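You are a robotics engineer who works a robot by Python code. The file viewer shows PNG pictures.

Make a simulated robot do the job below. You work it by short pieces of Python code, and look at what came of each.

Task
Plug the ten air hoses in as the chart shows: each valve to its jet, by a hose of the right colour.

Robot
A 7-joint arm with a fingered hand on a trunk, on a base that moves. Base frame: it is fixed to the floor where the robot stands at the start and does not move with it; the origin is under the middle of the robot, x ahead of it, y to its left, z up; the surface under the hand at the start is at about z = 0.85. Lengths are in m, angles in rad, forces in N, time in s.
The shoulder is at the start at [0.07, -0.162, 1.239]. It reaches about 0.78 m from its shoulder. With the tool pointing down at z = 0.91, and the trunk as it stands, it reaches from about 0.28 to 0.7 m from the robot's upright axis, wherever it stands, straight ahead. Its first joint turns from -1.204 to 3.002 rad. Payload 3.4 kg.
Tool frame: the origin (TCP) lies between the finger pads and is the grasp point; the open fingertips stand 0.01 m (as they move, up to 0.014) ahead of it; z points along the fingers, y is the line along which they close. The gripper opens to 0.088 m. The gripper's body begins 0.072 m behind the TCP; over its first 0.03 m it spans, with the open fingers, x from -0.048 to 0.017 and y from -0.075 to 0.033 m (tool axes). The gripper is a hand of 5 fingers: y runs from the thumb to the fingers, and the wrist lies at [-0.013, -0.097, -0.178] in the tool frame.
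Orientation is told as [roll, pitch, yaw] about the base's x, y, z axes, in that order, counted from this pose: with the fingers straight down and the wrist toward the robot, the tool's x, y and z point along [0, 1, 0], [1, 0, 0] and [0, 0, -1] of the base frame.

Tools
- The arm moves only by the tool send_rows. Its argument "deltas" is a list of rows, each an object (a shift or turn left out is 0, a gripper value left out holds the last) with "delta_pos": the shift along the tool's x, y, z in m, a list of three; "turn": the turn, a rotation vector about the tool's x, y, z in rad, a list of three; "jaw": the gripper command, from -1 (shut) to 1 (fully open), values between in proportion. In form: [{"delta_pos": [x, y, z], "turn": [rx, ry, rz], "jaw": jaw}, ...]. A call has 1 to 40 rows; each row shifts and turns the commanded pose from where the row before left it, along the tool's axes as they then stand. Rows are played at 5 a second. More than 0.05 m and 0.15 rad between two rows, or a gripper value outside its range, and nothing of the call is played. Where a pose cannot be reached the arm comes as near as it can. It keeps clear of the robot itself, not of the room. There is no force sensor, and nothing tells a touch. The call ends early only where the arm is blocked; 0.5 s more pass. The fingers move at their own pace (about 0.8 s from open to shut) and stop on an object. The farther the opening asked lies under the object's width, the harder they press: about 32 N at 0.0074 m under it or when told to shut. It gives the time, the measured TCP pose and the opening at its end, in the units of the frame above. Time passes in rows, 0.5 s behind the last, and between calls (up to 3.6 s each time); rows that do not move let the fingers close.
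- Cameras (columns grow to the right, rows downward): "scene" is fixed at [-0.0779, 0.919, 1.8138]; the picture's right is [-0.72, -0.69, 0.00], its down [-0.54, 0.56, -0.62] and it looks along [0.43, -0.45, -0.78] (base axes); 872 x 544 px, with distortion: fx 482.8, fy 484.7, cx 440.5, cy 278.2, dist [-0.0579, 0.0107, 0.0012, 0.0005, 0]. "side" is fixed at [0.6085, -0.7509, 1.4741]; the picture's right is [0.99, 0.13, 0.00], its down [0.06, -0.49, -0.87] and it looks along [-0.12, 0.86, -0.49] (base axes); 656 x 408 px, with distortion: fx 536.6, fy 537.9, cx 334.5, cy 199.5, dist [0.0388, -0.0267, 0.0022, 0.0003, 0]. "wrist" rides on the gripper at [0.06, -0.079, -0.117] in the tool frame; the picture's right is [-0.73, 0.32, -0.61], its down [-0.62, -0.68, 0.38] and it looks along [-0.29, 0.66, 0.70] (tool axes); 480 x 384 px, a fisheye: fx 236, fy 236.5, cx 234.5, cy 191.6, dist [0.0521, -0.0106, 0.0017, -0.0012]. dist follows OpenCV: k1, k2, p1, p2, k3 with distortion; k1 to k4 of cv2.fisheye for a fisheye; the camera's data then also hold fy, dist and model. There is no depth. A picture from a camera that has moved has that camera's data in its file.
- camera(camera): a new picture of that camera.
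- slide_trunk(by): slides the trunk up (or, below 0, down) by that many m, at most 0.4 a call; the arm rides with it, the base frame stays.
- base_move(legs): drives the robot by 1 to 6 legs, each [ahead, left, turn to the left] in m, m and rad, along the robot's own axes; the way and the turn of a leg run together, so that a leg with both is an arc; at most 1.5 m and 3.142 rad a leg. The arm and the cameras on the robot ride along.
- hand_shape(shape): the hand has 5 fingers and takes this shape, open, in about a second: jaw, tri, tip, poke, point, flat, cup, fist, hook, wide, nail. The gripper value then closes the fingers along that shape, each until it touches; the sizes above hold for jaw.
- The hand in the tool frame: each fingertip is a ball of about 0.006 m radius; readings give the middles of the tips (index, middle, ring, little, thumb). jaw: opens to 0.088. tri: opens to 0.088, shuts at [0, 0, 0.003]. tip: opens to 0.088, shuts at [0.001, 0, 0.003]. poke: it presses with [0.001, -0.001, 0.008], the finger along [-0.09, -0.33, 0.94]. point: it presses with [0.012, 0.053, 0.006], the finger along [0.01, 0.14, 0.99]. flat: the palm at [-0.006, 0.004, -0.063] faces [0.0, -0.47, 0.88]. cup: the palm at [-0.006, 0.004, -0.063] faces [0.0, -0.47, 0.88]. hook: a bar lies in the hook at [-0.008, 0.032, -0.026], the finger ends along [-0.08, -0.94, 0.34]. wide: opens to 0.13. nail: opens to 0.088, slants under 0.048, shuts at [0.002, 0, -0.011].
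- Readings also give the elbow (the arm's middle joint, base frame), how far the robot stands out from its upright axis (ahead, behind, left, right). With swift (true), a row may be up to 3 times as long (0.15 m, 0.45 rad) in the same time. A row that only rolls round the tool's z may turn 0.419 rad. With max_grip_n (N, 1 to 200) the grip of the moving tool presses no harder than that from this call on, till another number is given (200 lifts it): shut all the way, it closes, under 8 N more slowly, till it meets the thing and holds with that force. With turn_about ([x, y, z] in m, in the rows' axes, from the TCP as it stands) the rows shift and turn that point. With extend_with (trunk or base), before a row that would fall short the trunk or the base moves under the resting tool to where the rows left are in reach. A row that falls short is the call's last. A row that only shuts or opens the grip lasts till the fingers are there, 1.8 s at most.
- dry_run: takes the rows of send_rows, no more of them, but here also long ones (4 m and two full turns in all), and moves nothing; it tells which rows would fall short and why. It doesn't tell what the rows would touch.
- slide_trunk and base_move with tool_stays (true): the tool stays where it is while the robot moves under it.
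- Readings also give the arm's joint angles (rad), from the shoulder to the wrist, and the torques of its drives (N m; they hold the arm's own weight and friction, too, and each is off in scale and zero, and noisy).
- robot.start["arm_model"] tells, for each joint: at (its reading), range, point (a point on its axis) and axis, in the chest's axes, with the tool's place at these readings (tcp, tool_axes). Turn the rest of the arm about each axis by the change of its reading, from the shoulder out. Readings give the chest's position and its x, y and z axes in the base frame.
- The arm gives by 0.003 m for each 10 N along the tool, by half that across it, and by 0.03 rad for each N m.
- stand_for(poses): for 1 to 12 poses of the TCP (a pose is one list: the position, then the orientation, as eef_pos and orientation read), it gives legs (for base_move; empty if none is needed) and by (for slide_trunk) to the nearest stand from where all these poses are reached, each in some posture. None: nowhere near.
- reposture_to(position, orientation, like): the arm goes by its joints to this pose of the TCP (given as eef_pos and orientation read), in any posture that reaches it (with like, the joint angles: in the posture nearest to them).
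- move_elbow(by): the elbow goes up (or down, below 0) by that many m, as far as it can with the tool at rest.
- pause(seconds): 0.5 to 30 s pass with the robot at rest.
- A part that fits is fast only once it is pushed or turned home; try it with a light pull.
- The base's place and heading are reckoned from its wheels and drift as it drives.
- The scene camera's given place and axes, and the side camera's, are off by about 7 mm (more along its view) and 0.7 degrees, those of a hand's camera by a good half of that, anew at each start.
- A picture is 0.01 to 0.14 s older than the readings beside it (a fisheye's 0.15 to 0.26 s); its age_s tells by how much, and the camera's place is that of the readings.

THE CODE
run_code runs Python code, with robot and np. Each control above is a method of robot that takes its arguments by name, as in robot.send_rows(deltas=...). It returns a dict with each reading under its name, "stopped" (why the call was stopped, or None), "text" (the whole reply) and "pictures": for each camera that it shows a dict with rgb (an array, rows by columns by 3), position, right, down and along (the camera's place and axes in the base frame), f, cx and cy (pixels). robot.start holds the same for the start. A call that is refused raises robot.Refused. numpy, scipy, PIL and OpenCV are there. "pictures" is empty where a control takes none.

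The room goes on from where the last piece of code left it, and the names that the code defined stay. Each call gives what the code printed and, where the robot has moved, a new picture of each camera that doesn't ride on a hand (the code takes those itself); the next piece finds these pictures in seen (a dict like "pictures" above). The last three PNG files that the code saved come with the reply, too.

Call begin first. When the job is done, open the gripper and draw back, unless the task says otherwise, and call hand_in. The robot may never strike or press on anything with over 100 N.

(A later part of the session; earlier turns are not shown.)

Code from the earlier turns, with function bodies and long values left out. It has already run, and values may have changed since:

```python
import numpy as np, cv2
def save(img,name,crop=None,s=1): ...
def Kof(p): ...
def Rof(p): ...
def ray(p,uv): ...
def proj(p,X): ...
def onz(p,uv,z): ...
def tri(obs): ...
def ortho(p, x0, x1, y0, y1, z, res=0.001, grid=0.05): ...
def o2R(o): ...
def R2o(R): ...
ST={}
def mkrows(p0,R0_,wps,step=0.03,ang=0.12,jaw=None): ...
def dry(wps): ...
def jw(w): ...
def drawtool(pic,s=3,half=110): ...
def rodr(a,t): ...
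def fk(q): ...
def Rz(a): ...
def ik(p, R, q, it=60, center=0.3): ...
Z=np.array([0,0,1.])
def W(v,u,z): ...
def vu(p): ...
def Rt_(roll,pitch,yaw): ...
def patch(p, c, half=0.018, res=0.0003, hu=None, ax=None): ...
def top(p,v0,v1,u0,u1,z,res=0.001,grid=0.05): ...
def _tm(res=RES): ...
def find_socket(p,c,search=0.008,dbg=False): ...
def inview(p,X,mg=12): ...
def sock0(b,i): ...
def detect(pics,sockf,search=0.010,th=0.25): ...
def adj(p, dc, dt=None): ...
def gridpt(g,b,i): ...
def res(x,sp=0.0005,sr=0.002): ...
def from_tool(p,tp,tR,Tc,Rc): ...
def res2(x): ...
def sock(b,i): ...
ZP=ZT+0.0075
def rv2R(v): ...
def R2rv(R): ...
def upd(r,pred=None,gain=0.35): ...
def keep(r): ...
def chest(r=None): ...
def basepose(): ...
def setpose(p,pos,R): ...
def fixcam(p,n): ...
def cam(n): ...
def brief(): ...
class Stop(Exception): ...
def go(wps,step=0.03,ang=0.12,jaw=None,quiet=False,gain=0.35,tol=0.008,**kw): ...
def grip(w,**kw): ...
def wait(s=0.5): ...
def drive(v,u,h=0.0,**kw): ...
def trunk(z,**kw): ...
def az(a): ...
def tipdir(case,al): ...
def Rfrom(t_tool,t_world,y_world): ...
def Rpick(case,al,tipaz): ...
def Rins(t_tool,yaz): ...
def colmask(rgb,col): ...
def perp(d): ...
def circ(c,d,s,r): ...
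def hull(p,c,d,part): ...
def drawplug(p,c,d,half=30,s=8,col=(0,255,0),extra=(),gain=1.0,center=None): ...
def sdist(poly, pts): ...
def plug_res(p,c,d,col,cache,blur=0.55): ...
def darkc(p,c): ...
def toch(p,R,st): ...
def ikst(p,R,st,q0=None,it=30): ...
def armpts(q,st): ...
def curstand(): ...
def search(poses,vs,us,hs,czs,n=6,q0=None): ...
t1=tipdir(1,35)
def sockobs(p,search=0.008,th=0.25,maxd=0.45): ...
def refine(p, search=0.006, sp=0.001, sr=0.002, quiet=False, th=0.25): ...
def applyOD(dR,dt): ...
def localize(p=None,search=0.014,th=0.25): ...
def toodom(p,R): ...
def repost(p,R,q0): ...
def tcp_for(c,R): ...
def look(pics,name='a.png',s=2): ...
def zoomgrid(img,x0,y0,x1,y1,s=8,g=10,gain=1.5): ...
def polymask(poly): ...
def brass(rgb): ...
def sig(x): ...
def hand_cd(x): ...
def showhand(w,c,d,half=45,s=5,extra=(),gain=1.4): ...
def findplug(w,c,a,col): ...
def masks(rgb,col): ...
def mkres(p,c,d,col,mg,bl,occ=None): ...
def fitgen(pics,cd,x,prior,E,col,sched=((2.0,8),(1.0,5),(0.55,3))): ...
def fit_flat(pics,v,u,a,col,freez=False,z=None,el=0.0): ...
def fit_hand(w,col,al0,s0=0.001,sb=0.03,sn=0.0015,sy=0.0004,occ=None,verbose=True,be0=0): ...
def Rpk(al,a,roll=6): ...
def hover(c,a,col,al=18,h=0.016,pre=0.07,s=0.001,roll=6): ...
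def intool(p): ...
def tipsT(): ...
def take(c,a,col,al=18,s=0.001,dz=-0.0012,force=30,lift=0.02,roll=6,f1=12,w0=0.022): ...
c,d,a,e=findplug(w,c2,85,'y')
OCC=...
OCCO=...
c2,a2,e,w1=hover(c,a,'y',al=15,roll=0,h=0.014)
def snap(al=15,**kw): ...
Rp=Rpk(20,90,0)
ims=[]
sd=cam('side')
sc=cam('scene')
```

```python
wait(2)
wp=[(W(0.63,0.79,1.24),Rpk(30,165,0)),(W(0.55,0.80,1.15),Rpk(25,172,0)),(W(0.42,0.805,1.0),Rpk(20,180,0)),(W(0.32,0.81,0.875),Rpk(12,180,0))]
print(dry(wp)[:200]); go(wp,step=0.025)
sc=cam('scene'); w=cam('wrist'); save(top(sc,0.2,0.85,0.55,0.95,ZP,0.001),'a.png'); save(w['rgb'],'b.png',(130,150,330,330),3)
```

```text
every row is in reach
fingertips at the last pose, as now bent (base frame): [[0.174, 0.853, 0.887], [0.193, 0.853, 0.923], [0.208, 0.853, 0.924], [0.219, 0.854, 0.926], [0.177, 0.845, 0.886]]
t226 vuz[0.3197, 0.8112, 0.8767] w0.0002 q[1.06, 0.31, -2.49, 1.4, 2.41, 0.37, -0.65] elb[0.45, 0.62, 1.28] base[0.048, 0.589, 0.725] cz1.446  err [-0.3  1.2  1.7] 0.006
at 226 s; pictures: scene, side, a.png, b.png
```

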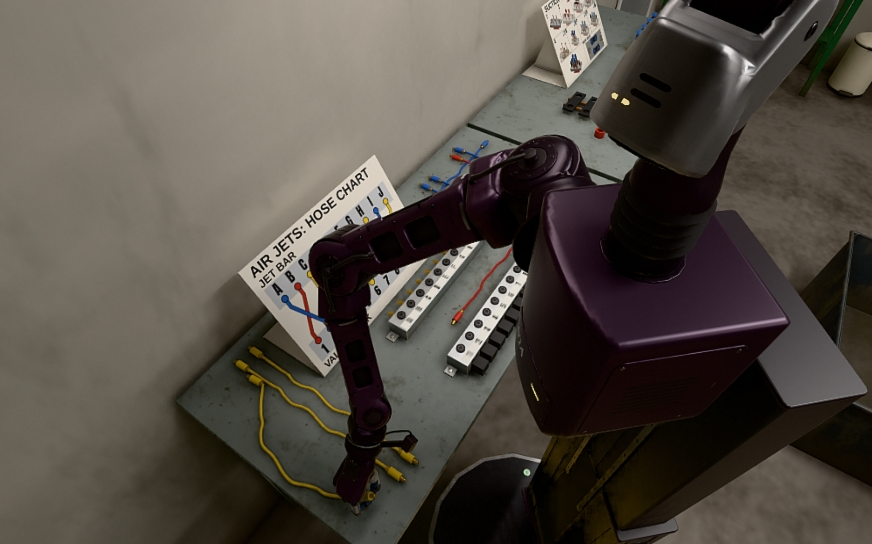

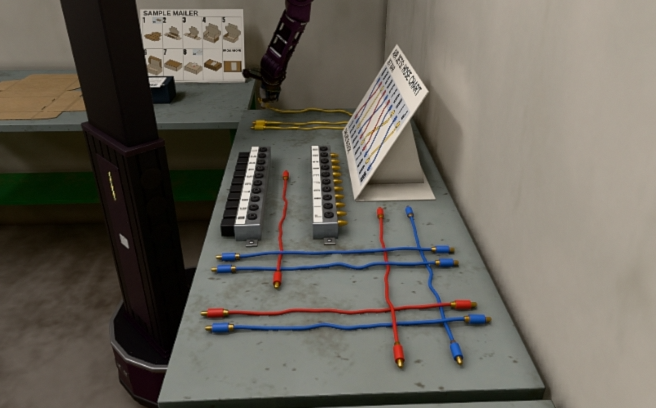

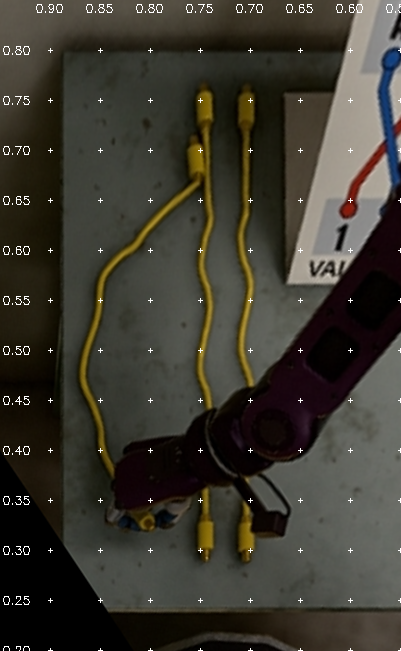

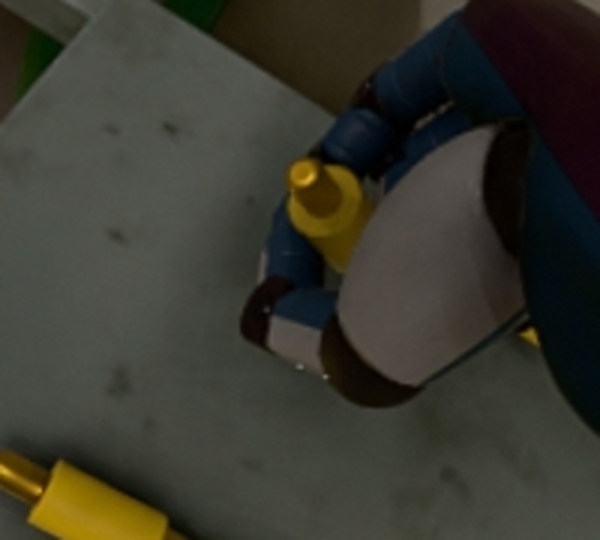

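```python
Rp=Rpk(12,180,0)
go([(W(0.285,0.795,0.87),Rp),(W(0.30,0.795,0.858),Rp)],step=0.015)
grip(0.04); wait(0.5)
go([(W(0.30,0.795,0.90),Rp),(W(0.36,0.74,1.02),Rpk(15,150,0))],step=0.02)
sc=cam('scene'); w=cam('wrist'); save(top(sc,0.2,0.85,0.55,0.95,ZP,0.001),'a.png'); look([w],'b.png',1.5)
```

```text
t227 vuz[0.2985, 0.7951, 0.8588] w0.0002 q[0.96, 0.36, -2.38, 1.42, 2.51, 0.37, -0.89] elb[0.44, 0.6, 1.25] base[0.048, 0.589, 0.725] cz1.440  err [-1.5  0.1  0.8] 0.004
t232 vuz[0.3632, 0.7402, 1.0196] w0.0410 q[1.38, 0.76, -2.52, 2.18, 2.87, 0.84, -0.89] elb[0.51, 0.51, 1.37] base[0.048, 0.589, 0.725] cz1.439  err [ 3.2  0.2 -0.4] 0.002
at 232 s; pictures: scene, side, a.png, b.png
```

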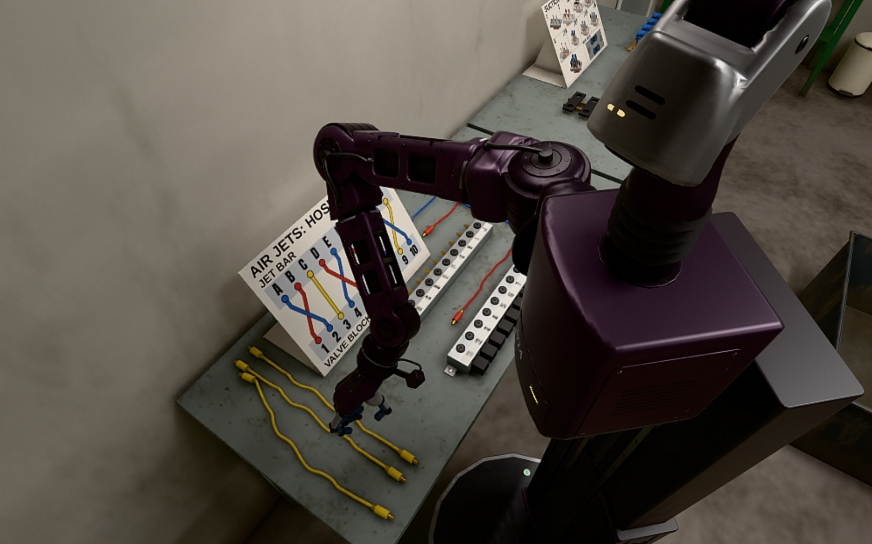

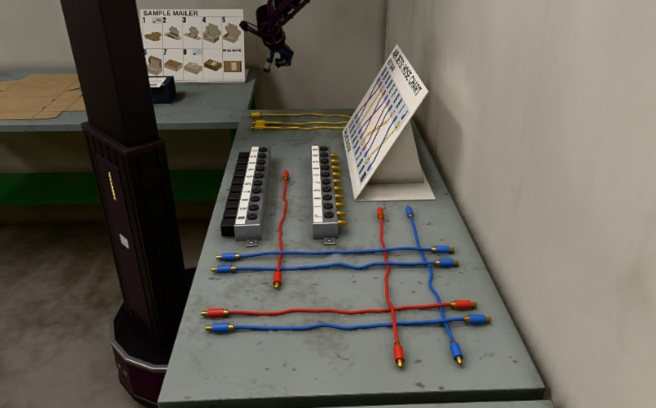

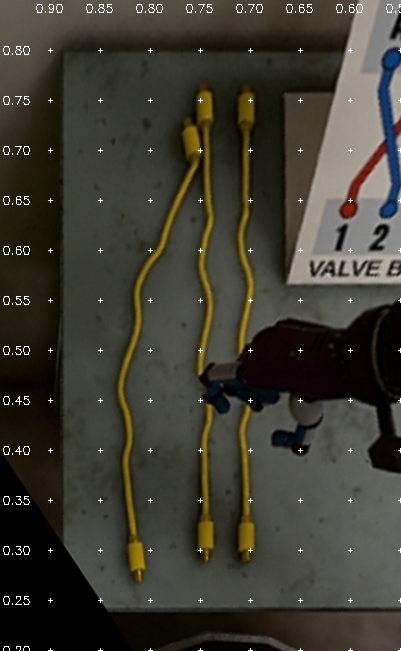

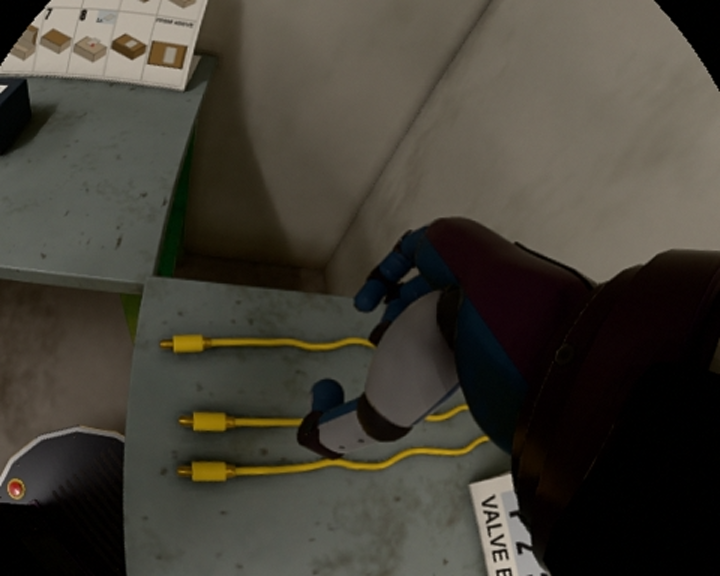

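```python
OCC_N,OCCO_N=OCC,OCCO
OCC=polymask([(202,250),(202,243),(206,237),(211,235),(219,234),(224,236),(236,236),(238,229),(243,218),(253,206),(265,196),(290,186),(330,190),(330,290),(250,273),(236,267),(228,266),(206,256)])
OCCO=polymask([(198,262),(199,252),(206,245),(222,244),(236,247),(237,236),(243,226),(243,218),(224,219),(222,206),(230,184),(250,163),(285,142),(480,142),(480,384),(330,384),(330,270),(252,284),(232,279),(204,272)])
PIN=np.array([0.0,-0.0006,0.003])
keep(robot.hand_shape(shape='tip')); grip(0.032)
QH=np.array([0.3,1.0,-1.1,1.5,0.0,0.2,1.2])
o=search([(W(0.304,0.024,0.86),Rpk(37,182,0)),(W(0.34,0.024,1.0),Rpk(37,182,0)),(W(0.42,0.02,1.3),Rpk(75,160,0))],[-0.1,-0.03,0.03],[-0.25,-0.15,-0.05],[0.6,0.9,1.2],[1.36,1.44],q0=QH)
o=search([(W(0.40,0.5,1.3),Rpk(75,160,0)),(W(0.40,0.45,1.1),Rpk(37,170,0)),(W(0.42,0.3,1.0),Rins(t1,80)),(sock(0,9)+0.02*Z,Rins(t1,60))],[-0.15,-0.08,0],[0.15,0.25,0.35],[0.3,0.6,0.9],[1.36,1.44],q0=QH)
```

```text
0.47 [ 0.03 -0.25  1.2   1.44] [[0.5, 0.7, -1.6, 1.0, 0.0, 0.5, 1.6], [0.8, 1.1, -1.8, 1.6, -0.1, 0.3, 1.9], [1.0, 1.7, -1.4, 1.9, 0.1, 0.7, 2.5]] [[0.42, -0.2, 1.22], [0.49, -0.24, 1.33], [0.49, -0.36, 1.45]]
0.44 [ 0.03 -0.15  1.2   1.44] [[0.2, 0.9, -1.4, 1.2, 0.0, 0.5, 1.4], [0.4, 1.3, -1.4, 1.8, -0.0, 0.3, 1.6], [0.5, 2.0, -1.3, 2.0, 0.5, 1.0, 2.1]] [[0.43, -0.18, 1.23], [0.49, -0.21, 1.35], [0.46, -0.29, 1.53]]
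0.43 [ 0.03 -0.15  1.2   1.36] [[0.2, 1.2, -1.4, 1.6, 0.1, 0.3, 1.4], [0.6, 1.6, -1.5, 2.0, -0.3, 0.3, 1.9], [0.7, 2.1, -1.2, 2.0, 0.4, 1.0, 2.4]] [[0.47, -0.2, 1.22], [0.5, -0.24, 1.33], [0.43, -0.32, 1.47]]
0.38 [-0.03 -0.25  1.2   1.44] [[0.5, 0.7, -1.6, 0.7, -0.0, 0.7, 1.6], [0.8, 1.1, -1.7, 1.4, -0.2, 0.5, 2.0], [1.0, 1.6, -1.4, 1.6, 0.1, 0.9, 2.6]] [[0.35, -0.18, 1.22], [0.43, -0.24, 1.33], [0.44, -0.34, 1.44]]
0.38 [ 0.03 -0.25  0.9   1.44] [[0.7, 0.4, -1.8, 0.8, -0.2, 0.6, 1.7], [1.1, 0.8, -2.0, 1.5, -0.3, 0.3, 2.1], [1.6, 1.2, -2.0, 1.8, 0.1, 0.7, 2.6]] [[0.39, -0.21, 1.21], [0.48, -0.25, 1.32], [0.5, -0.37, 1.43]]
0.38 [ 0.03 -0.15  0.6   1.44] [[0.7, 0.4, -1.9, 0.9, -0.3, 0.6, 1.8], [1.1, 0.7, -2.0, 1.5, -0.6, 0.4, 2.2], [1.6, 1.1, -2.0, 1.8, 0.0, 0.8, 2.6]] [[0.38, -0.21, 1.21], [0.46, -0.26, 1.32], [0.47, -0.36, 1.44]]
0.37 [0.   0.35 0.3  1.44] [[1.6, 0.6, -2.1, 1.5, 0.1, 0.9, 2.6], [1.4, 0.6, -2.1, 1.5, -0.5, 0.6, 2.4], [0.6, 1.0, -1.8, 2.0, -0.8, -1.0, 0.8], [-0.2, 1.0, -1.2, 1.6, -1.3, -1.0, 1.3]] [[0.41, 0.14, 1.44], [0.41, 0.14, 1.38], [0.29, 0.02, 1.27], [0.17, -0.03, 1.26]]
0.3 [-0.08  0.25  0.6   1.44] [[1.6, 0.7, -2.0, 1.1, 0.2, 1.1, 2.6], [1.3, 0.7, -2.0, 1.2, -0.4, 0.8, 2.3], [0.7, 1.0, -1.8, 1.9, -0.6, -1.1, 0.9], [-0.2, 0.9, -1.0, 1.6, -1.0, -1.1, 1.1]] [[0.38, 0.16, 1.43], [0.37, 0.15, 1.37], [0.31, 0.04, 1.29], [0.17, -0.05, 1.24]]
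0.29 [0.   0.25 0.3  1.44] [[1.6, 0.3, -2.1, 1.3, 0.3, 0.9, 2.6], [1.4, 0.3, -2.1, 1.3, -0.4, 0.6, 2.4], [0.6, 0.7, -1.8, 1.9, -0.6, -1.1, 0.6], [-0.2, 0.8, -1.1, 1.7, -1.2, -1.0, 0.9]] [[0.42, 0.13, 1.44], [0.42, 0.13, 1.38], [0.31, -0.0, 1.23], [0.14, -0.09, 1.21]]
0.27 [-0.08  0.35  0.6   1.44] [[1.6, 1.0, -2.0, 1.3, 0.0, 1.1, 2.6], [1.3, 1.0, -1.9, 1.3, -0.5, 0.8, 2.2], [0.7, 1.2, -1.9, 1.9, -0.9, -1.0, 1.1], [-0.3, 1.1, -1.2, 1.5, -1.1, -1.1, 1.5]] [[0.36, 0.17, 1.43], [0.36, 0.17, 1.38], [0.29, 0.07, 1.32], [0.19, 0.02, 1.28]]
0.23 [-0.08  0.15  0.6   1.44] [[1.5, 0.3, -2.0, 0.7, 0.2, 1.2, 2.7], [1.3, 0.3, -1.9, 0.7, -0.3, 0.9, 2.3], [0.9, 0.7, -1.9, 1.7, -0.4, -1.2, 0.8], [-0.1, 0.7, -0.9, 1.7, -1.0, -1.1, 0.8]] [[0.36, 0.17, 1.41], [0.35, 0.15, 1.35], [0.32, 0.02, 1.27], [0.15, -0.1, 1.19]]
0.23 [0.   0.35 0.3  1.36] [[1.9, 0.6, -2.1, 1.6, 0.2, 0.9, 2.7], [1.6, 0.7, -2.1, 1.7, -0.5, 0.7, 2.5], [0.8, 1.1, -1.8, 2.3, -0.7, -1.1, 0.6], [-0.1, 1.2, -1.3, 2.0, -1.1, -1.2, 1.1]] [[0.41, 0.14, 1.42], [0.41, 0.12, 1.36], [0.3, -0.0, 1.24], [0.19, -0.06, 1.24]]
at 234 s; pictures: scene, side
```

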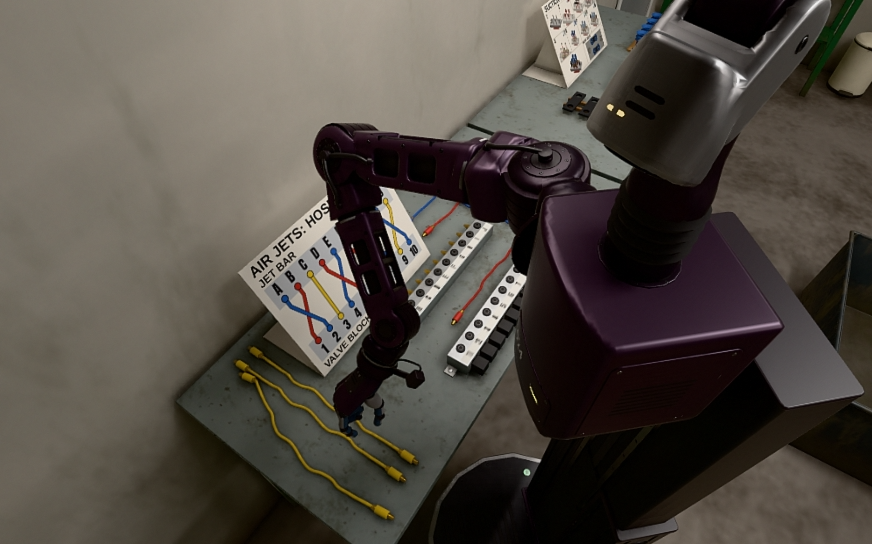

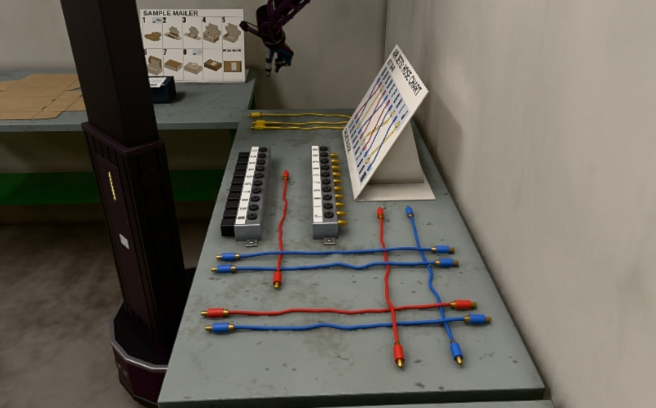

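```python
go([(W(0.40,0.80,1.12),Rpk(25,140,0))])
drive(-0.02,0.55,0.75); drive(0.0,-0.12,0.9)
repost(W(0.36,0.03,1.0),Rpk(37,175,0),[0.6,1.0,-1.7,1.6,-0.2,0.3,1.9])
w=localize(search=0.02); look([w])
c,d,a,e=findplug(w,W(0.304,0.024,ZP),182,'b'); print(vu(c),a,e)
```

```text
t235 vuz[0.3716, 0.7518, 1.0396] w0.0323 q[1.47, 0.76, -2.55, 2.21, 2.88, 0.81, -0.82] elb[0.52, 0.52, 1.39] base[0.048, 0.589, 0.725] cz1.437  err [-28.4 -48.2 -80.4] 0.188
time_s: 235.0
eef_pos: [0.2361, 0.8032, 1.0396]
orientation: [0.309, -0.011, 1.187]
grip_width: 0.0323
shape: tip
fingertips: [[-0.0002, 0.0219, 0.0031], [-0.0067, -0.0026, -0.04], [-0.0204, -0.0061, -0.0467], [-0.0313, -0.0071, -0.0521], [0.0008, -0.0224, 0.0032]]
joint angles: [1.47, 0.757, -2.548, 2.211, 2.878, 0.812, -0.817]
joint torques: [8.79, 1.15, 2.89, 2.59, -0.24, 0.05, 0.01]
elbow: [0.4189, 0.5978, 1.3886]
out of reach, approached as far as the arm can: row 2 (row 2: joint 3, 5 at its end (1 is at the shoulder); short by 0.027 m and 0.052 rad)
joints allow a turn about the tool's z of: [0.0, -4.887]
trunk travel left (down, up): [-0.926, 0.014]
robot x, y, heading: [-0.0543, 0.5862, 0.9]
stands out: [0.394, 0.261, 0.261, 0.439]
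chest position: [-0.05, 0.5836, 1.4373]
chest axes: [[0.623, 0.7822, -0.0004], [-0.7822, 0.623, 0.0018], [0.0017, -0.0008, 1.0]]
Traceback (most recent call last):
  File "code48", line 2, in <module>
    go([(W(0.40,0.80,1.12),Rpk(25,140,0))])
    ~~^^^^^^^^^^^^^^^^^^^^^^^^^^^^^^^^^^^^^
Stop
at 235 s; pictures: scene, side
```

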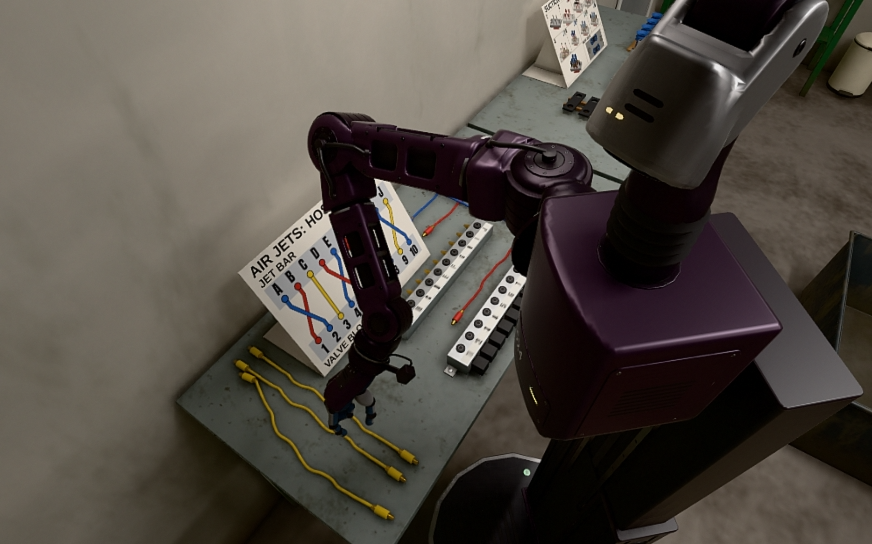

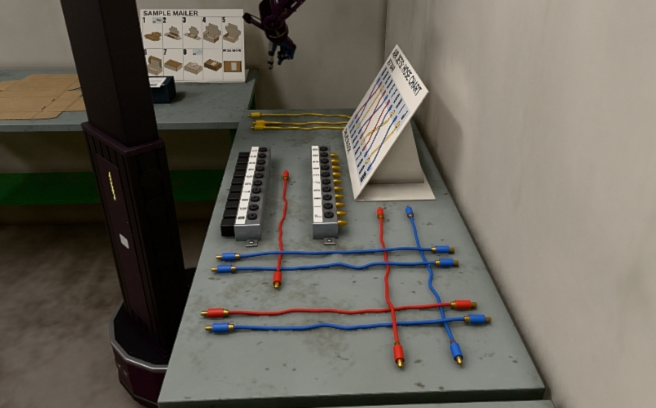

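```python
drive(-0.05,0.55,0.75)
repost(W(0.36,0.70,1.15),Rpk(37,160,0),[0.9,1.0,-1.7,1.6,-0.2,0.3,1.9])
drive(0.0,-0.12,0.9)
repost(W(0.36,0.03,1.0),Rpk(37,175,0),[0.6,1.0,-1.7,1.6,-0.2,0.3,1.9])
w=localize(search=0.02); look([w])
c,d,a,e=findplug(w,W(0.304,0.024,ZP),182,'b'); print(vu(c),a,e)
```

```text
drive t237 vuz[0.2701, 0.7178, 1.0387] w0.0323 q[1.47, 0.76, -2.55, 2.21, 2.88, 0.82, -0.82] elb[0.42, 0.49, 1.39] base[-0.048, 0.551, 0.743] cz1.438 
like [ 1.64  1.24 -2.24  1.94 -0.7   0.34  2.72] 0.28
repost t241 vuz[0.3607, 0.7006, 1.1492] w0.0323 q[1.78, 1.21, -2.37, 1.97, -0.64, 0.31, 2.71] elb[0.4, 0.36, 1.43] base[-0.048, 0.551, 0.743] cz1.426 
drive t245 vuz[0.3846, 0.089, 1.1496] w0.0323 q[1.79, 1.2, -2.38, 1.97, -0.65, 0.31, 2.72] elb[0.48, -0.24, 1.43] base[0.004, -0.126, 0.897] cz1.426 
like [ 0.85  1.16 -1.75  1.67 -0.46  0.4   2.1 ] 0.82
repost t247 vuz[0.359, 0.0304, 1.0006] w0.0323 q[0.89, 1.17, -1.79, 1.69, -0.42, 0.38, 2.06] elb[0.46, -0.25, 1.33] base[0.004, -0.126, 0.897] cz1.425 
localize: too few sockets 1
[0.3019 0.0217 0.8578] 180.37982630880748 0.10628974791272625
at 247 s; pictures: scene, side, a.png
```

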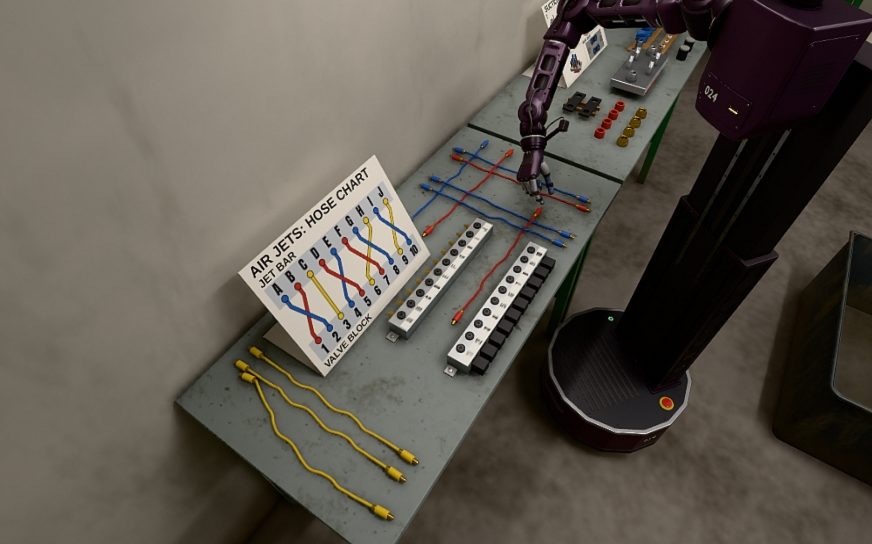

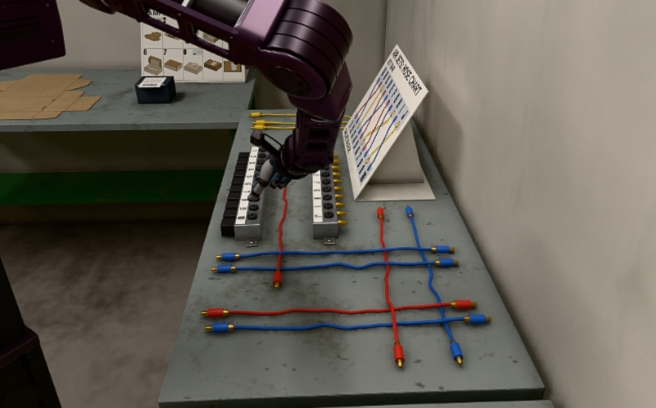

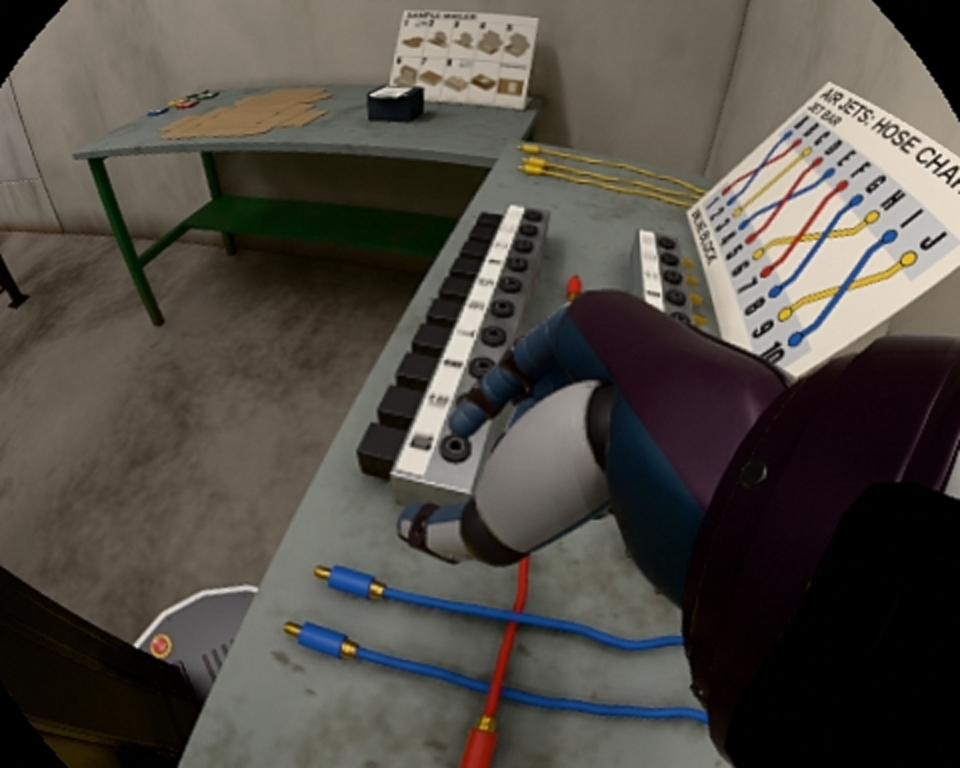

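```python
c2,a2,e,w1=hover(c,a,'b',al=37,roll=0,h=0.014,s=0.003)
assert e<0.22 and np.linalg.norm(c2-c)<0.004
ch,dh,x,im=take(c2,a2,'b',al=37,roll=0,dz=-0.001,force=32,f1=10,w0=0.025,s=0.003)
save(im,'a.png',None,1.2)
```

```text
t249 vuz[0.3056, 0.0199, 0.8738] w0.0323 q[0.51, 0.83, -1.6, 1.23, -0.3, 0.48, 1.69] elb[0.41, -0.22, 1.23] base[0.004, -0.126, 0.897] cz1.433  err [-1.1 -2.5 -0.4] 0.007
plug [0.3026 0.0225 0.8578] 182.1 res 0.08 moved [ 0.7  0.8 -0. ]
t251 vuz[0.3079, 0.0229, 0.8603] w0.0231 q[0.5, 0.75, -1.59, 1.07, -0.31, 0.58, 1.66] elb[0.4, -0.2, 1.22] base[0.004, -0.126, 0.897] cz1.439  err [ 0.5 -0.4  1.1] 0.003
[[0.0, 17.8, 3.5], [-7.2, -3.1, -37.8], [1.3, -19.2, 2.8]]
0.0099 [[1.0, 10.4, 4.9], [-6.9, -2.9, -40.3], [1.3, -11.9, 2.9]] 0.8601
0.0098 [[0.6, 10.4, 3.1], [-7.0, -1.9, -49.7], [-0.6, -11.0, 2.4]] 0.8604
t254 vuz[0.3094, 0.0231, 0.8787] w0.0079 q[0.54, 0.81, -1.62, 1.19, -0.32, 0.52, 1.7] elb[0.41, -0.2, 1.24] base[0.004, -0.126, 0.897] cz1.439  err [ 2.  -0.2 -0.5] 0.007
[[1.5, 8.7, 2.8], [-8.1, -1.6, -49.9], [-5.9, -11.2, 1.4]]
hand s,n,y [ 2.3  3.2 -0.1] al,be [ 47.3 -21.9] res 0.344
at 254 s; pictures: scene, side, a.png
```

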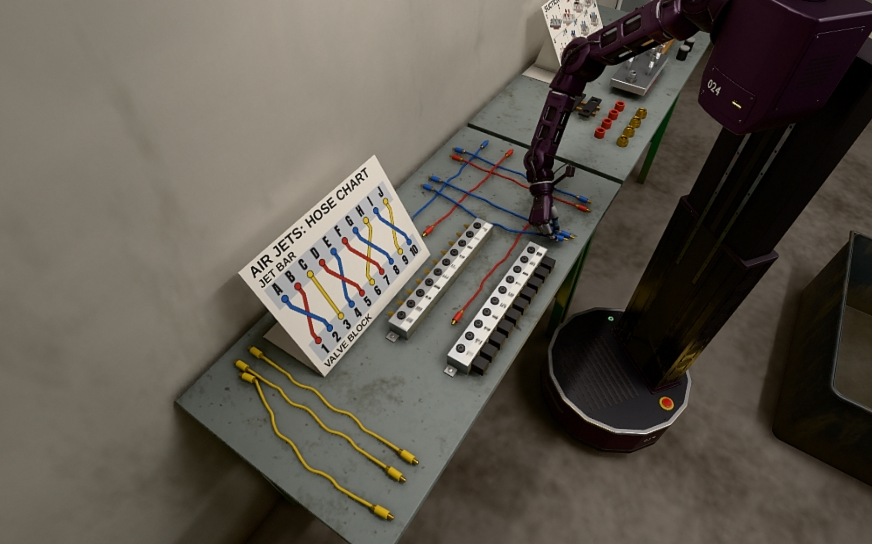

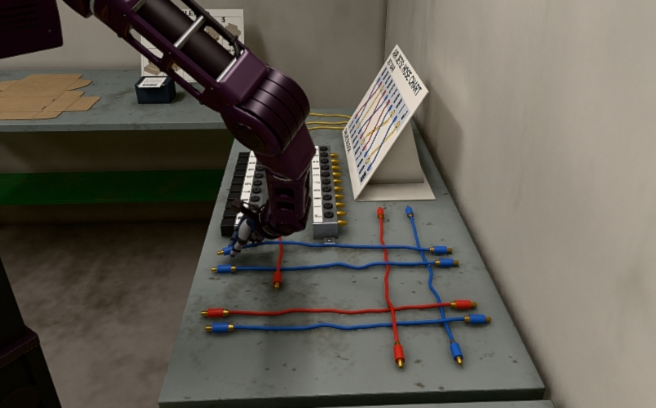

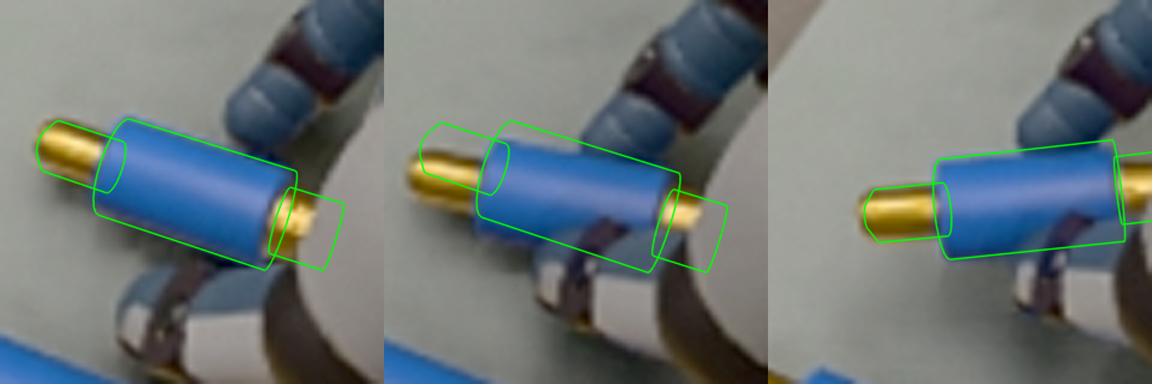

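```python
go([(ST['p']-0.016*Z,ST['R'])],step=0.008,gain=0)
keep(robot.send_rows(deltas=[{'jaw':jw(0.03)},{}],max_grip_n=17))
go([(ST['p']+0.012*Z,ST['R'])],step=0.008); w1=cam('wrist')
c,d,a,e=findplug(w1,c2,182,'b'); print(vu(c),a,e)
save(drawplug(w1,c,d,60,4),'a.png')
```

```text
t255 vuz[0.3079, 0.0239, 0.8633] w0.0082 q[0.51, 0.76, -1.59, 1.08, -0.31, 0.57, 1.67] elb[0.4, -0.2, 1.23] base[0.004, -0.126, 0.897] cz1.439  err [-0.2  0.7  0.3] 0.001
t258 vuz[0.3091, 0.0243, 0.8752] w0.0323 q[0.53, 0.8, -1.61, 1.17, -0.32, 0.53, 1.7] elb[0.4, -0.2, 1.24] base[0.004, -0.126, 0.897] cz1.439  err [1.  1.1 0.2] 0.002
[0.3035 0.0254 0.8578] 194.49909984036296 0.07866889655165751
at 258 s; pictures: scene, side, a.png
```

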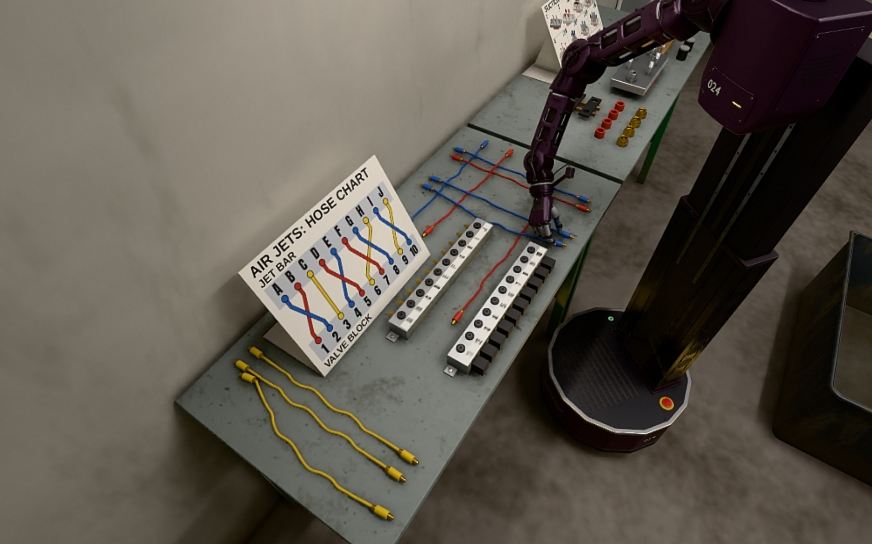

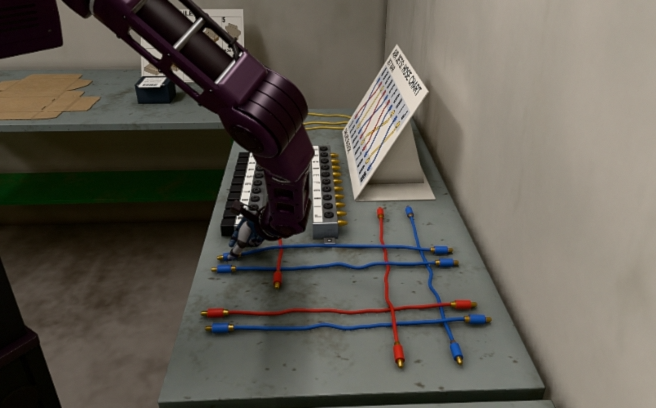

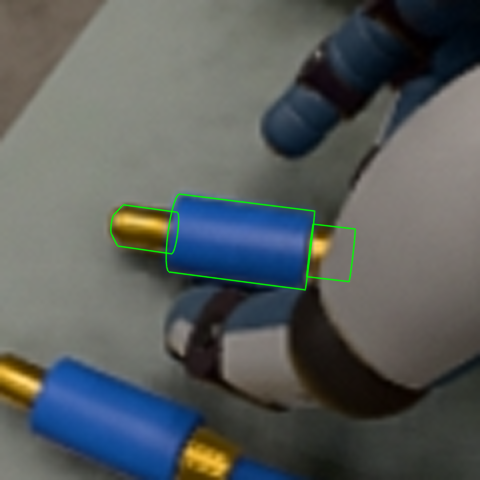

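```python
ch,dh,x,im=take(c,a-4,'b',al=37,roll=0,dz=-0.0012,force=17,f1=10,w0=0.025,s=0.003)
ims=[im]
def chk(col,al,s0=0.003):
    w=cam('wrist'); ch,dh,x=fit_hand(w,col,al,s0=s0); ims.append(showhand(w,ch,dh,40,4)); ST['hand']=(ch,dh,x); return w,ch,dh,x
def showims(name='a.png',n=4):
    L=[]
    for im in ims: L+=[im[:,i:i+320] for i in range(0,im.shape[1],320)]
    while len(L)%n and len(L)>n: L.append(L[0]*0)
    save(np.vstack([np.hstack(L[i:i+n]) for i in range(0,len(L),n)]),name)
if abs(x[1])<0.002 and abs(x[4])<0.12:
    wp=[(W(0.35,0.025,0.97),Rpk(55,180,0)),(W(0.43,0.03,1.12),Rpk(80,145,0)),(W(0.46,0.03,1.33),Rpk(92,110,0))]
    t=dry(wp); print(t[:300])
    if t.startswith('every'):
        go(wp,step=0.035); chk('b',37)
showims()
```

```text
t260 vuz[0.3097, 0.0281, 0.8597] w0.0247 q[0.57, 0.69, -1.66, 0.96, -0.37, 0.71, 1.66] elb[0.4, -0.17, 1.22] base[0.004, -0.126, 0.897] cz1.439  err [1.7 1.2 0.7] 0.005
[[0.3, 19.4, 2.6], [-7.5, -2.7, -38.7], [1.5, -18.9, 2.9]]
0.0122 [[-0.4, 12.9, 3.9], [-7.5, -2.7, -38.7], [0.9, -12.5, 1.9]] 0.8602
0.0108 [[1.4, 10.7, 3.3], [-7.3, -2.7, -47.0], [0.7, -10.6, 1.9]] 0.8597
t263 vuz[0.3077, 0.0272, 0.8778] w0.0107 q[0.61, 0.75, -1.69, 1.1, -0.39, 0.64, 1.72] elb[0.41, -0.18, 1.23] base[0.004, -0.126, 0.897] cz1.439  err [-0.4  0.4 -1.2] 0.003
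[[1.4, 10.7, 3.3], [-7.2, -1.6, -48.7], [0.7, -10.6, 1.9]]
hand s,n,y [ 3.8 -0.   0. ] al,be [38.5 -1.9] res 0.134
every row is in reach
fingertips at the last pose, as now bent (base frame): [[0.457, 0.114, 1.331], [0.472, 0.063, 1.321], [0.473, 0.057, 1.307], [0.474, 0.054, 1.297], [0.439, 0.103, 1.331]]
t267 vuz[0.4585, 0.0297, 1.3308] w0.0113 q[0.44, 1.8, -1.2, 2.33, 1.68, 0.77, 1.19] elb[0.41, -0.37, 1.48] base[0.004, -0.126, 0.897] cz1.440  err [-1.5 -0.3  0.8] 0.005
hand s,n,y [4.  1.1 0. ] al,be [25.   0.7] res 0.088
at 268 s; pictures: scene, side, a.png
```

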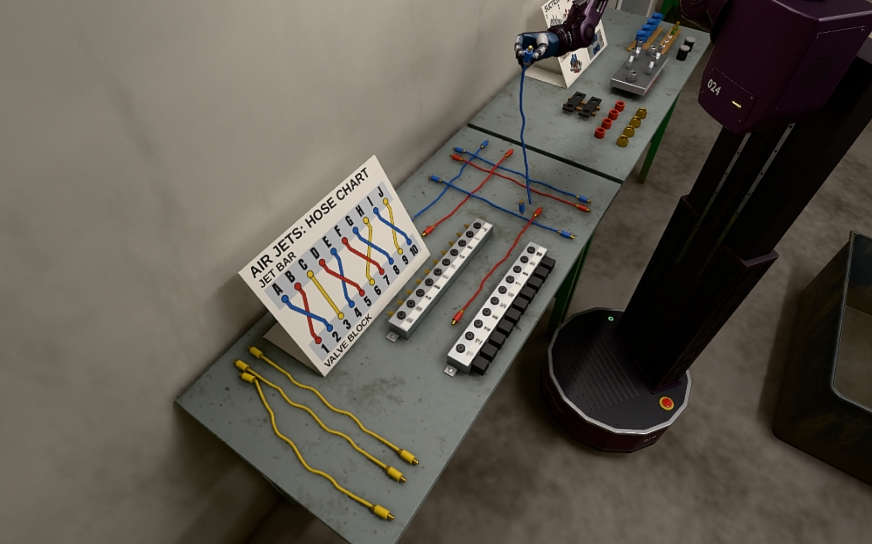

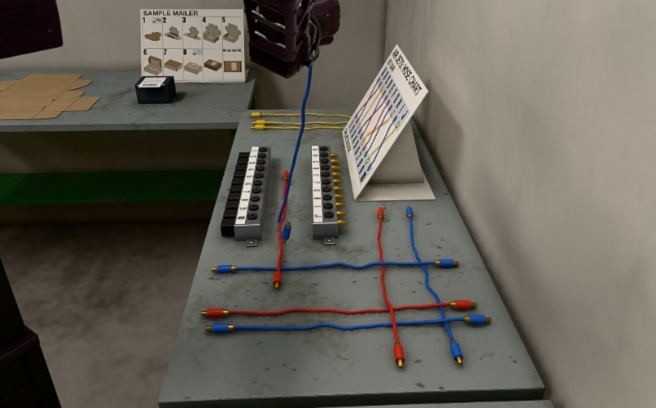

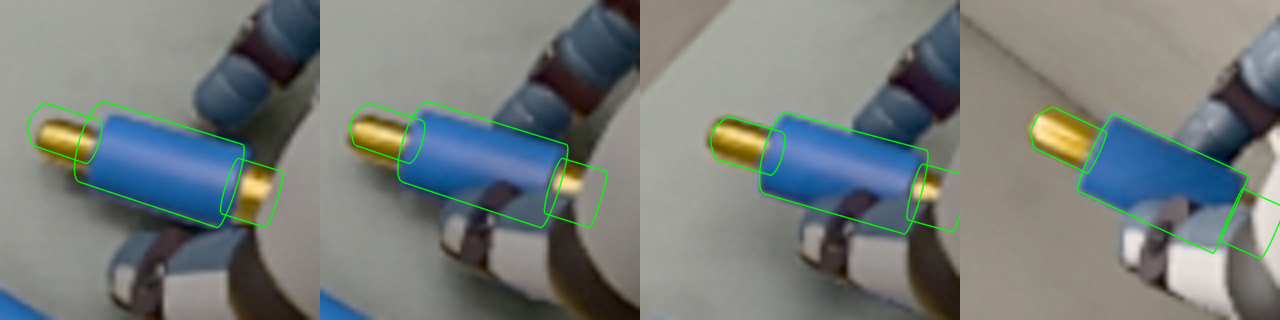

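```python
ims=[]
go([(W(0.45,0.05,1.37),Rpk(102,115,0))],step=0.035)
drive(-0.02,0.33,0.45); w,ch,dh,x=chk('b',25)
tA=tipdir(1,25)
wp=[(W(0.44,0.60,1.35),Rpk(100,150,0)),(W(0.43,0.58,1.27),Rpk(90,170,0)),(W(0.42,0.45,1.13),Rpk(65,185,0)),(W(0.41,0.33,1.02),Rpk(35,185,0)),(W(0.40,0.22,0.99),Rins(tA,75)),(sock(0,9)+0.06*Z,Rins(tA,58))]
t=dry(wp); print(t[:400])
q=ST['q']
for p,R in wp:
    s_,q=ikst(p,R,curstand(),q); print(round(s_,2),q.round(2))
showims()
```

```text
t273 vuz[0.4499, 0.0484, 1.371] w0.0097 q[0.49, 1.73, -1.13, 2.31, 1.6, 0.77, 1.38] elb[0.42, -0.36, 1.47] base[0.004, -0.126, 0.897] cz1.440  err [-0.1 -1.6  1. ] 0.005
drive t276 vuz[0.4613, 0.2957, 1.3705] w0.0115 q[0.49, 1.74, -1.13, 2.31, 1.6, 0.77, 1.38] elb[0.26, -0.06, 1.47] base[-0.016, 0.331, 0.46] cz1.440 
hand s,n,y [4.3 1.  0. ] al,be [26.7  0.2] res 0.097
would fall short: row 3, 4, 5 (row 3: joint 6 at its end (1 is at the shoulder); short by 0.006 m and 0.035 rad; another posture of the arm reaches the last pose; with extend_with the robot looks for a place from which the rows are in reach)
fingertips at the last pose, as now bent (base frame): [[0.326, 0.181, 0.951], [0.281, 0.185, 0.981], [0.281, 0.183, 0.996], [0.281, 0.182, 1.007], [0.317, 0.
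0.37 [ 1.47  0.56 -1.88  1.28  0.53  0.92  2.63]
-0.76 [ 1.32  0.3  -1.83  0.67  0.15  1.41  2.74]
-2.09 [ 1.24  0.42 -2.02  0.65 -0.15  1.41  2.22]
0.4 [ 1.13  0.86 -1.92  1.22 -0.56  1.01  1.89]
0.21 [ 0.16  1.09 -1.52  1.89 -1.16 -1.2   0.97]
0.34 [-0.64  0.87 -0.65  1.73 -1.41 -1.07  1.06]
at 278 s; pictures: scene, side, a.png
```

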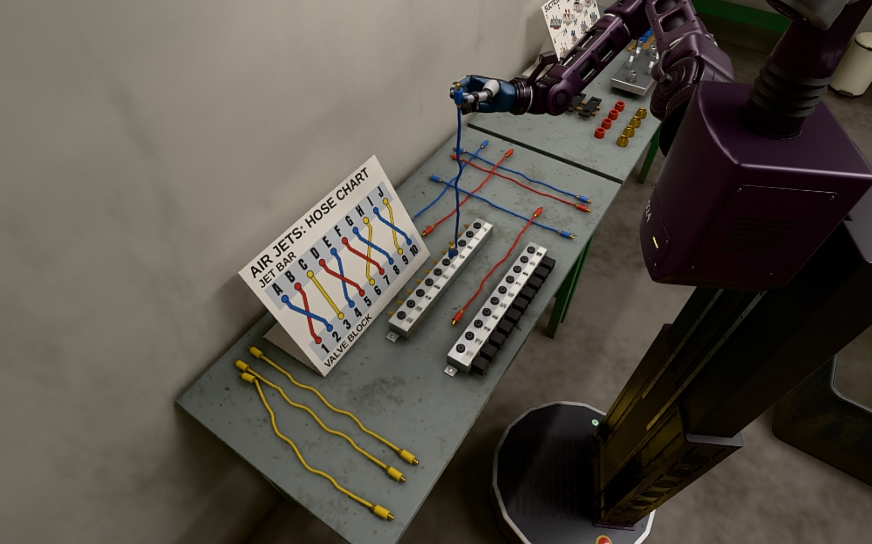

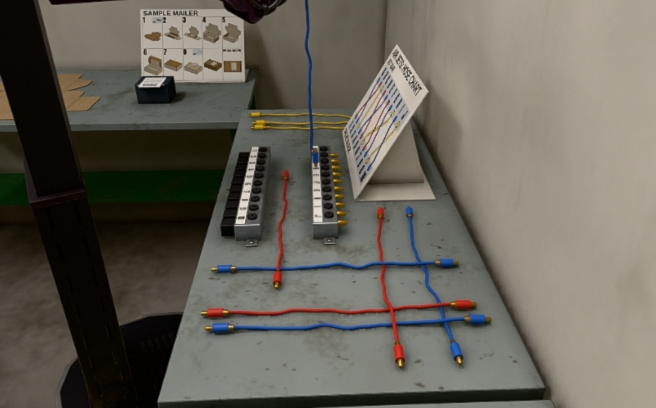

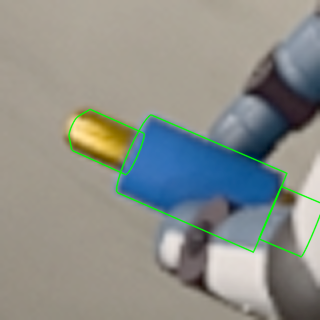

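```python
ims=[]
wp=[(W(0.44,0.59,1.35),Rpk(100,140,0)),(W(0.435,0.56,1.26),Rpk(90,145,0)),(W(0.425,0.44,1.12),Rpk(70,160,0)),(W(0.415,0.33,1.01),Rpk(42,175,0)),(W(0.41,0.28,0.98),Rpk(25,178,0))]
wp2=[(W(0.40,0.22,0.99),Rins(tA,75))]
t=dry(wp+wp2); print(t[:300])
if t.startswith('every'):
    go(wp[:1],step=0.035); wait(1); go(wp[1:3],step=0.03); chk('b',25); go(wp[3:],step=0.03); chk('b',20)
    showims()
```

```text
every row is in reach
fingertips at the last pose, as now bent (base frame): [[0.36, 0.294, 0.987], [0.316, 0.285, 1.016], [0.316, 0.283, 1.031], [0.316, 0.282, 1.042], [0.357, 0.272, 0.987]]
t286 vuz[0.441, 0.5879, 1.3505] w0.0114 q[1.35, 0.7, -1.68, 1.52, 0.51, 0.61, 2.54] elb[0.42, 0.17, 1.38] base[-0.016, 0.331, 0.46] cz1.439  err [ 1.  -2.1  0.5] 0.002
t291 vuz[0.4244, 0.4398, 1.1196] w0.0113 q[1.2, 0.72, -1.97, 1.11, 0.03, 1.12, 2.28] elb[0.4, 0.15, 1.34] base[-0.016, 0.331, 0.46] cz1.439  err [-0.6 -0.2 -0.4] 0.007
hand s,n,y [ 4.1  3.4 -0.1] al,be [14.6  0.4] res 0.114
t294 vuz[0.4083, 0.2817, 0.9805] w0.0113 q[1.16, 0.99, -2.12, 1.38, -0.4, 0.68, 1.67] elb[0.38, 0.07, 1.35] base[-0.016, 0.331, 0.46] cz1.436  err [-1.7  1.7  0.5] 0.003
hand s,n,y [ 3.8  2.8 -0.1] al,be [18.2 -1.4] res 0.133
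at 295 s; pictures: scene, side, a.png
```

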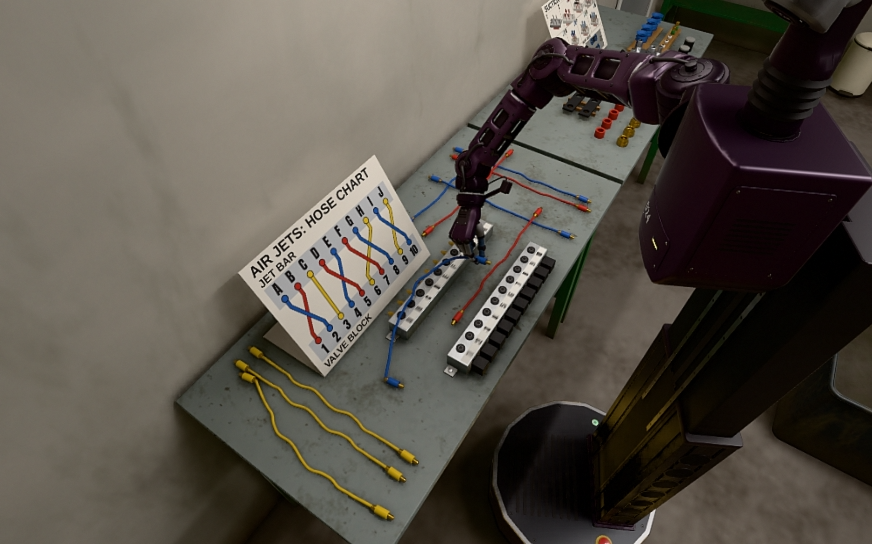

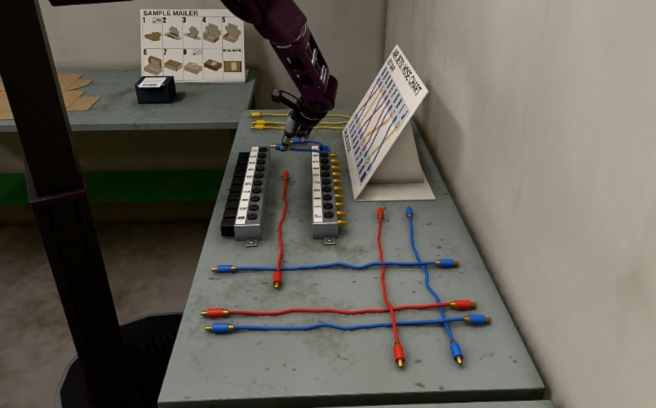

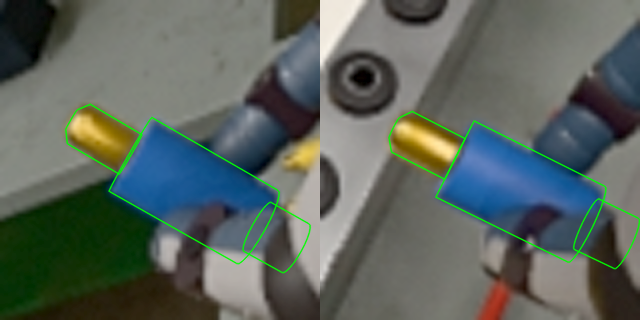

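```python
ims=[]
w=localize()
tA=tipdir(1,18)
wp=[(W(0.39,0.20,0.98),Rins(tA,78)),(sock(0,9)+0.055*Z,Rins(tA,60))]
t=dry(wp); print(t[:300])
assert t.startswith('every')
go(wp[:1],step=0.03,ang=0.14); chk('b',18)
go(wp[1:],step=0.03); w,ch,dh,x=chk('b',15)
print('tilt',vu(w['tR']@dh))
showims(); look([w],'b.png',2)
```

```text
localize n 11 good 11 shift [-1.9  1.7  0.3] yaw -0.0027 tilt [0.0014 0.0031] res 0.09
every row is in reach
fingertips at the last pose, as now bent (base frame): [[0.328, 0.18, 0.946], [0.279, 0.184, 0.97], [0.277, 0.183, 0.985], [0.276, 0.182, 0.996], [0.32, 0.16, 0.947]]
t298 vuz[0.3897, 0.2005, 0.9775] w0.0000 q[0.34, 1.03, -1.87, 1.76, -1.24, -1.42, 1.06] elb[0.28, 0.01, 1.27] base[-0.018, 0.334, 0.457] cz1.438  err [-0.3  0.5 -2.5] 0.006
hand s,n,y [-29.5   0.   -0. ] al,be [-2.8 -0.1] res 0.195
t300 vuz[0.343, 0.1152, 0.9479] w0.0000 q[-0.29, 0.94, -1.19, 1.62, -1.33, -1.41, 1.11] elb[0.18, -0.02, 1.24] base[-0.018, 0.334, 0.457] cz1.439  err [-1.  -1.1 -1.8] 0.003
hand s,n,y [-31.8  -0.   -0. ] al,be [-45.9   0.1] res 0.343
tilt [-0.7768  0.4511 -0.4394]
at 300 s; pictures: scene, side, a.png, b.png
```

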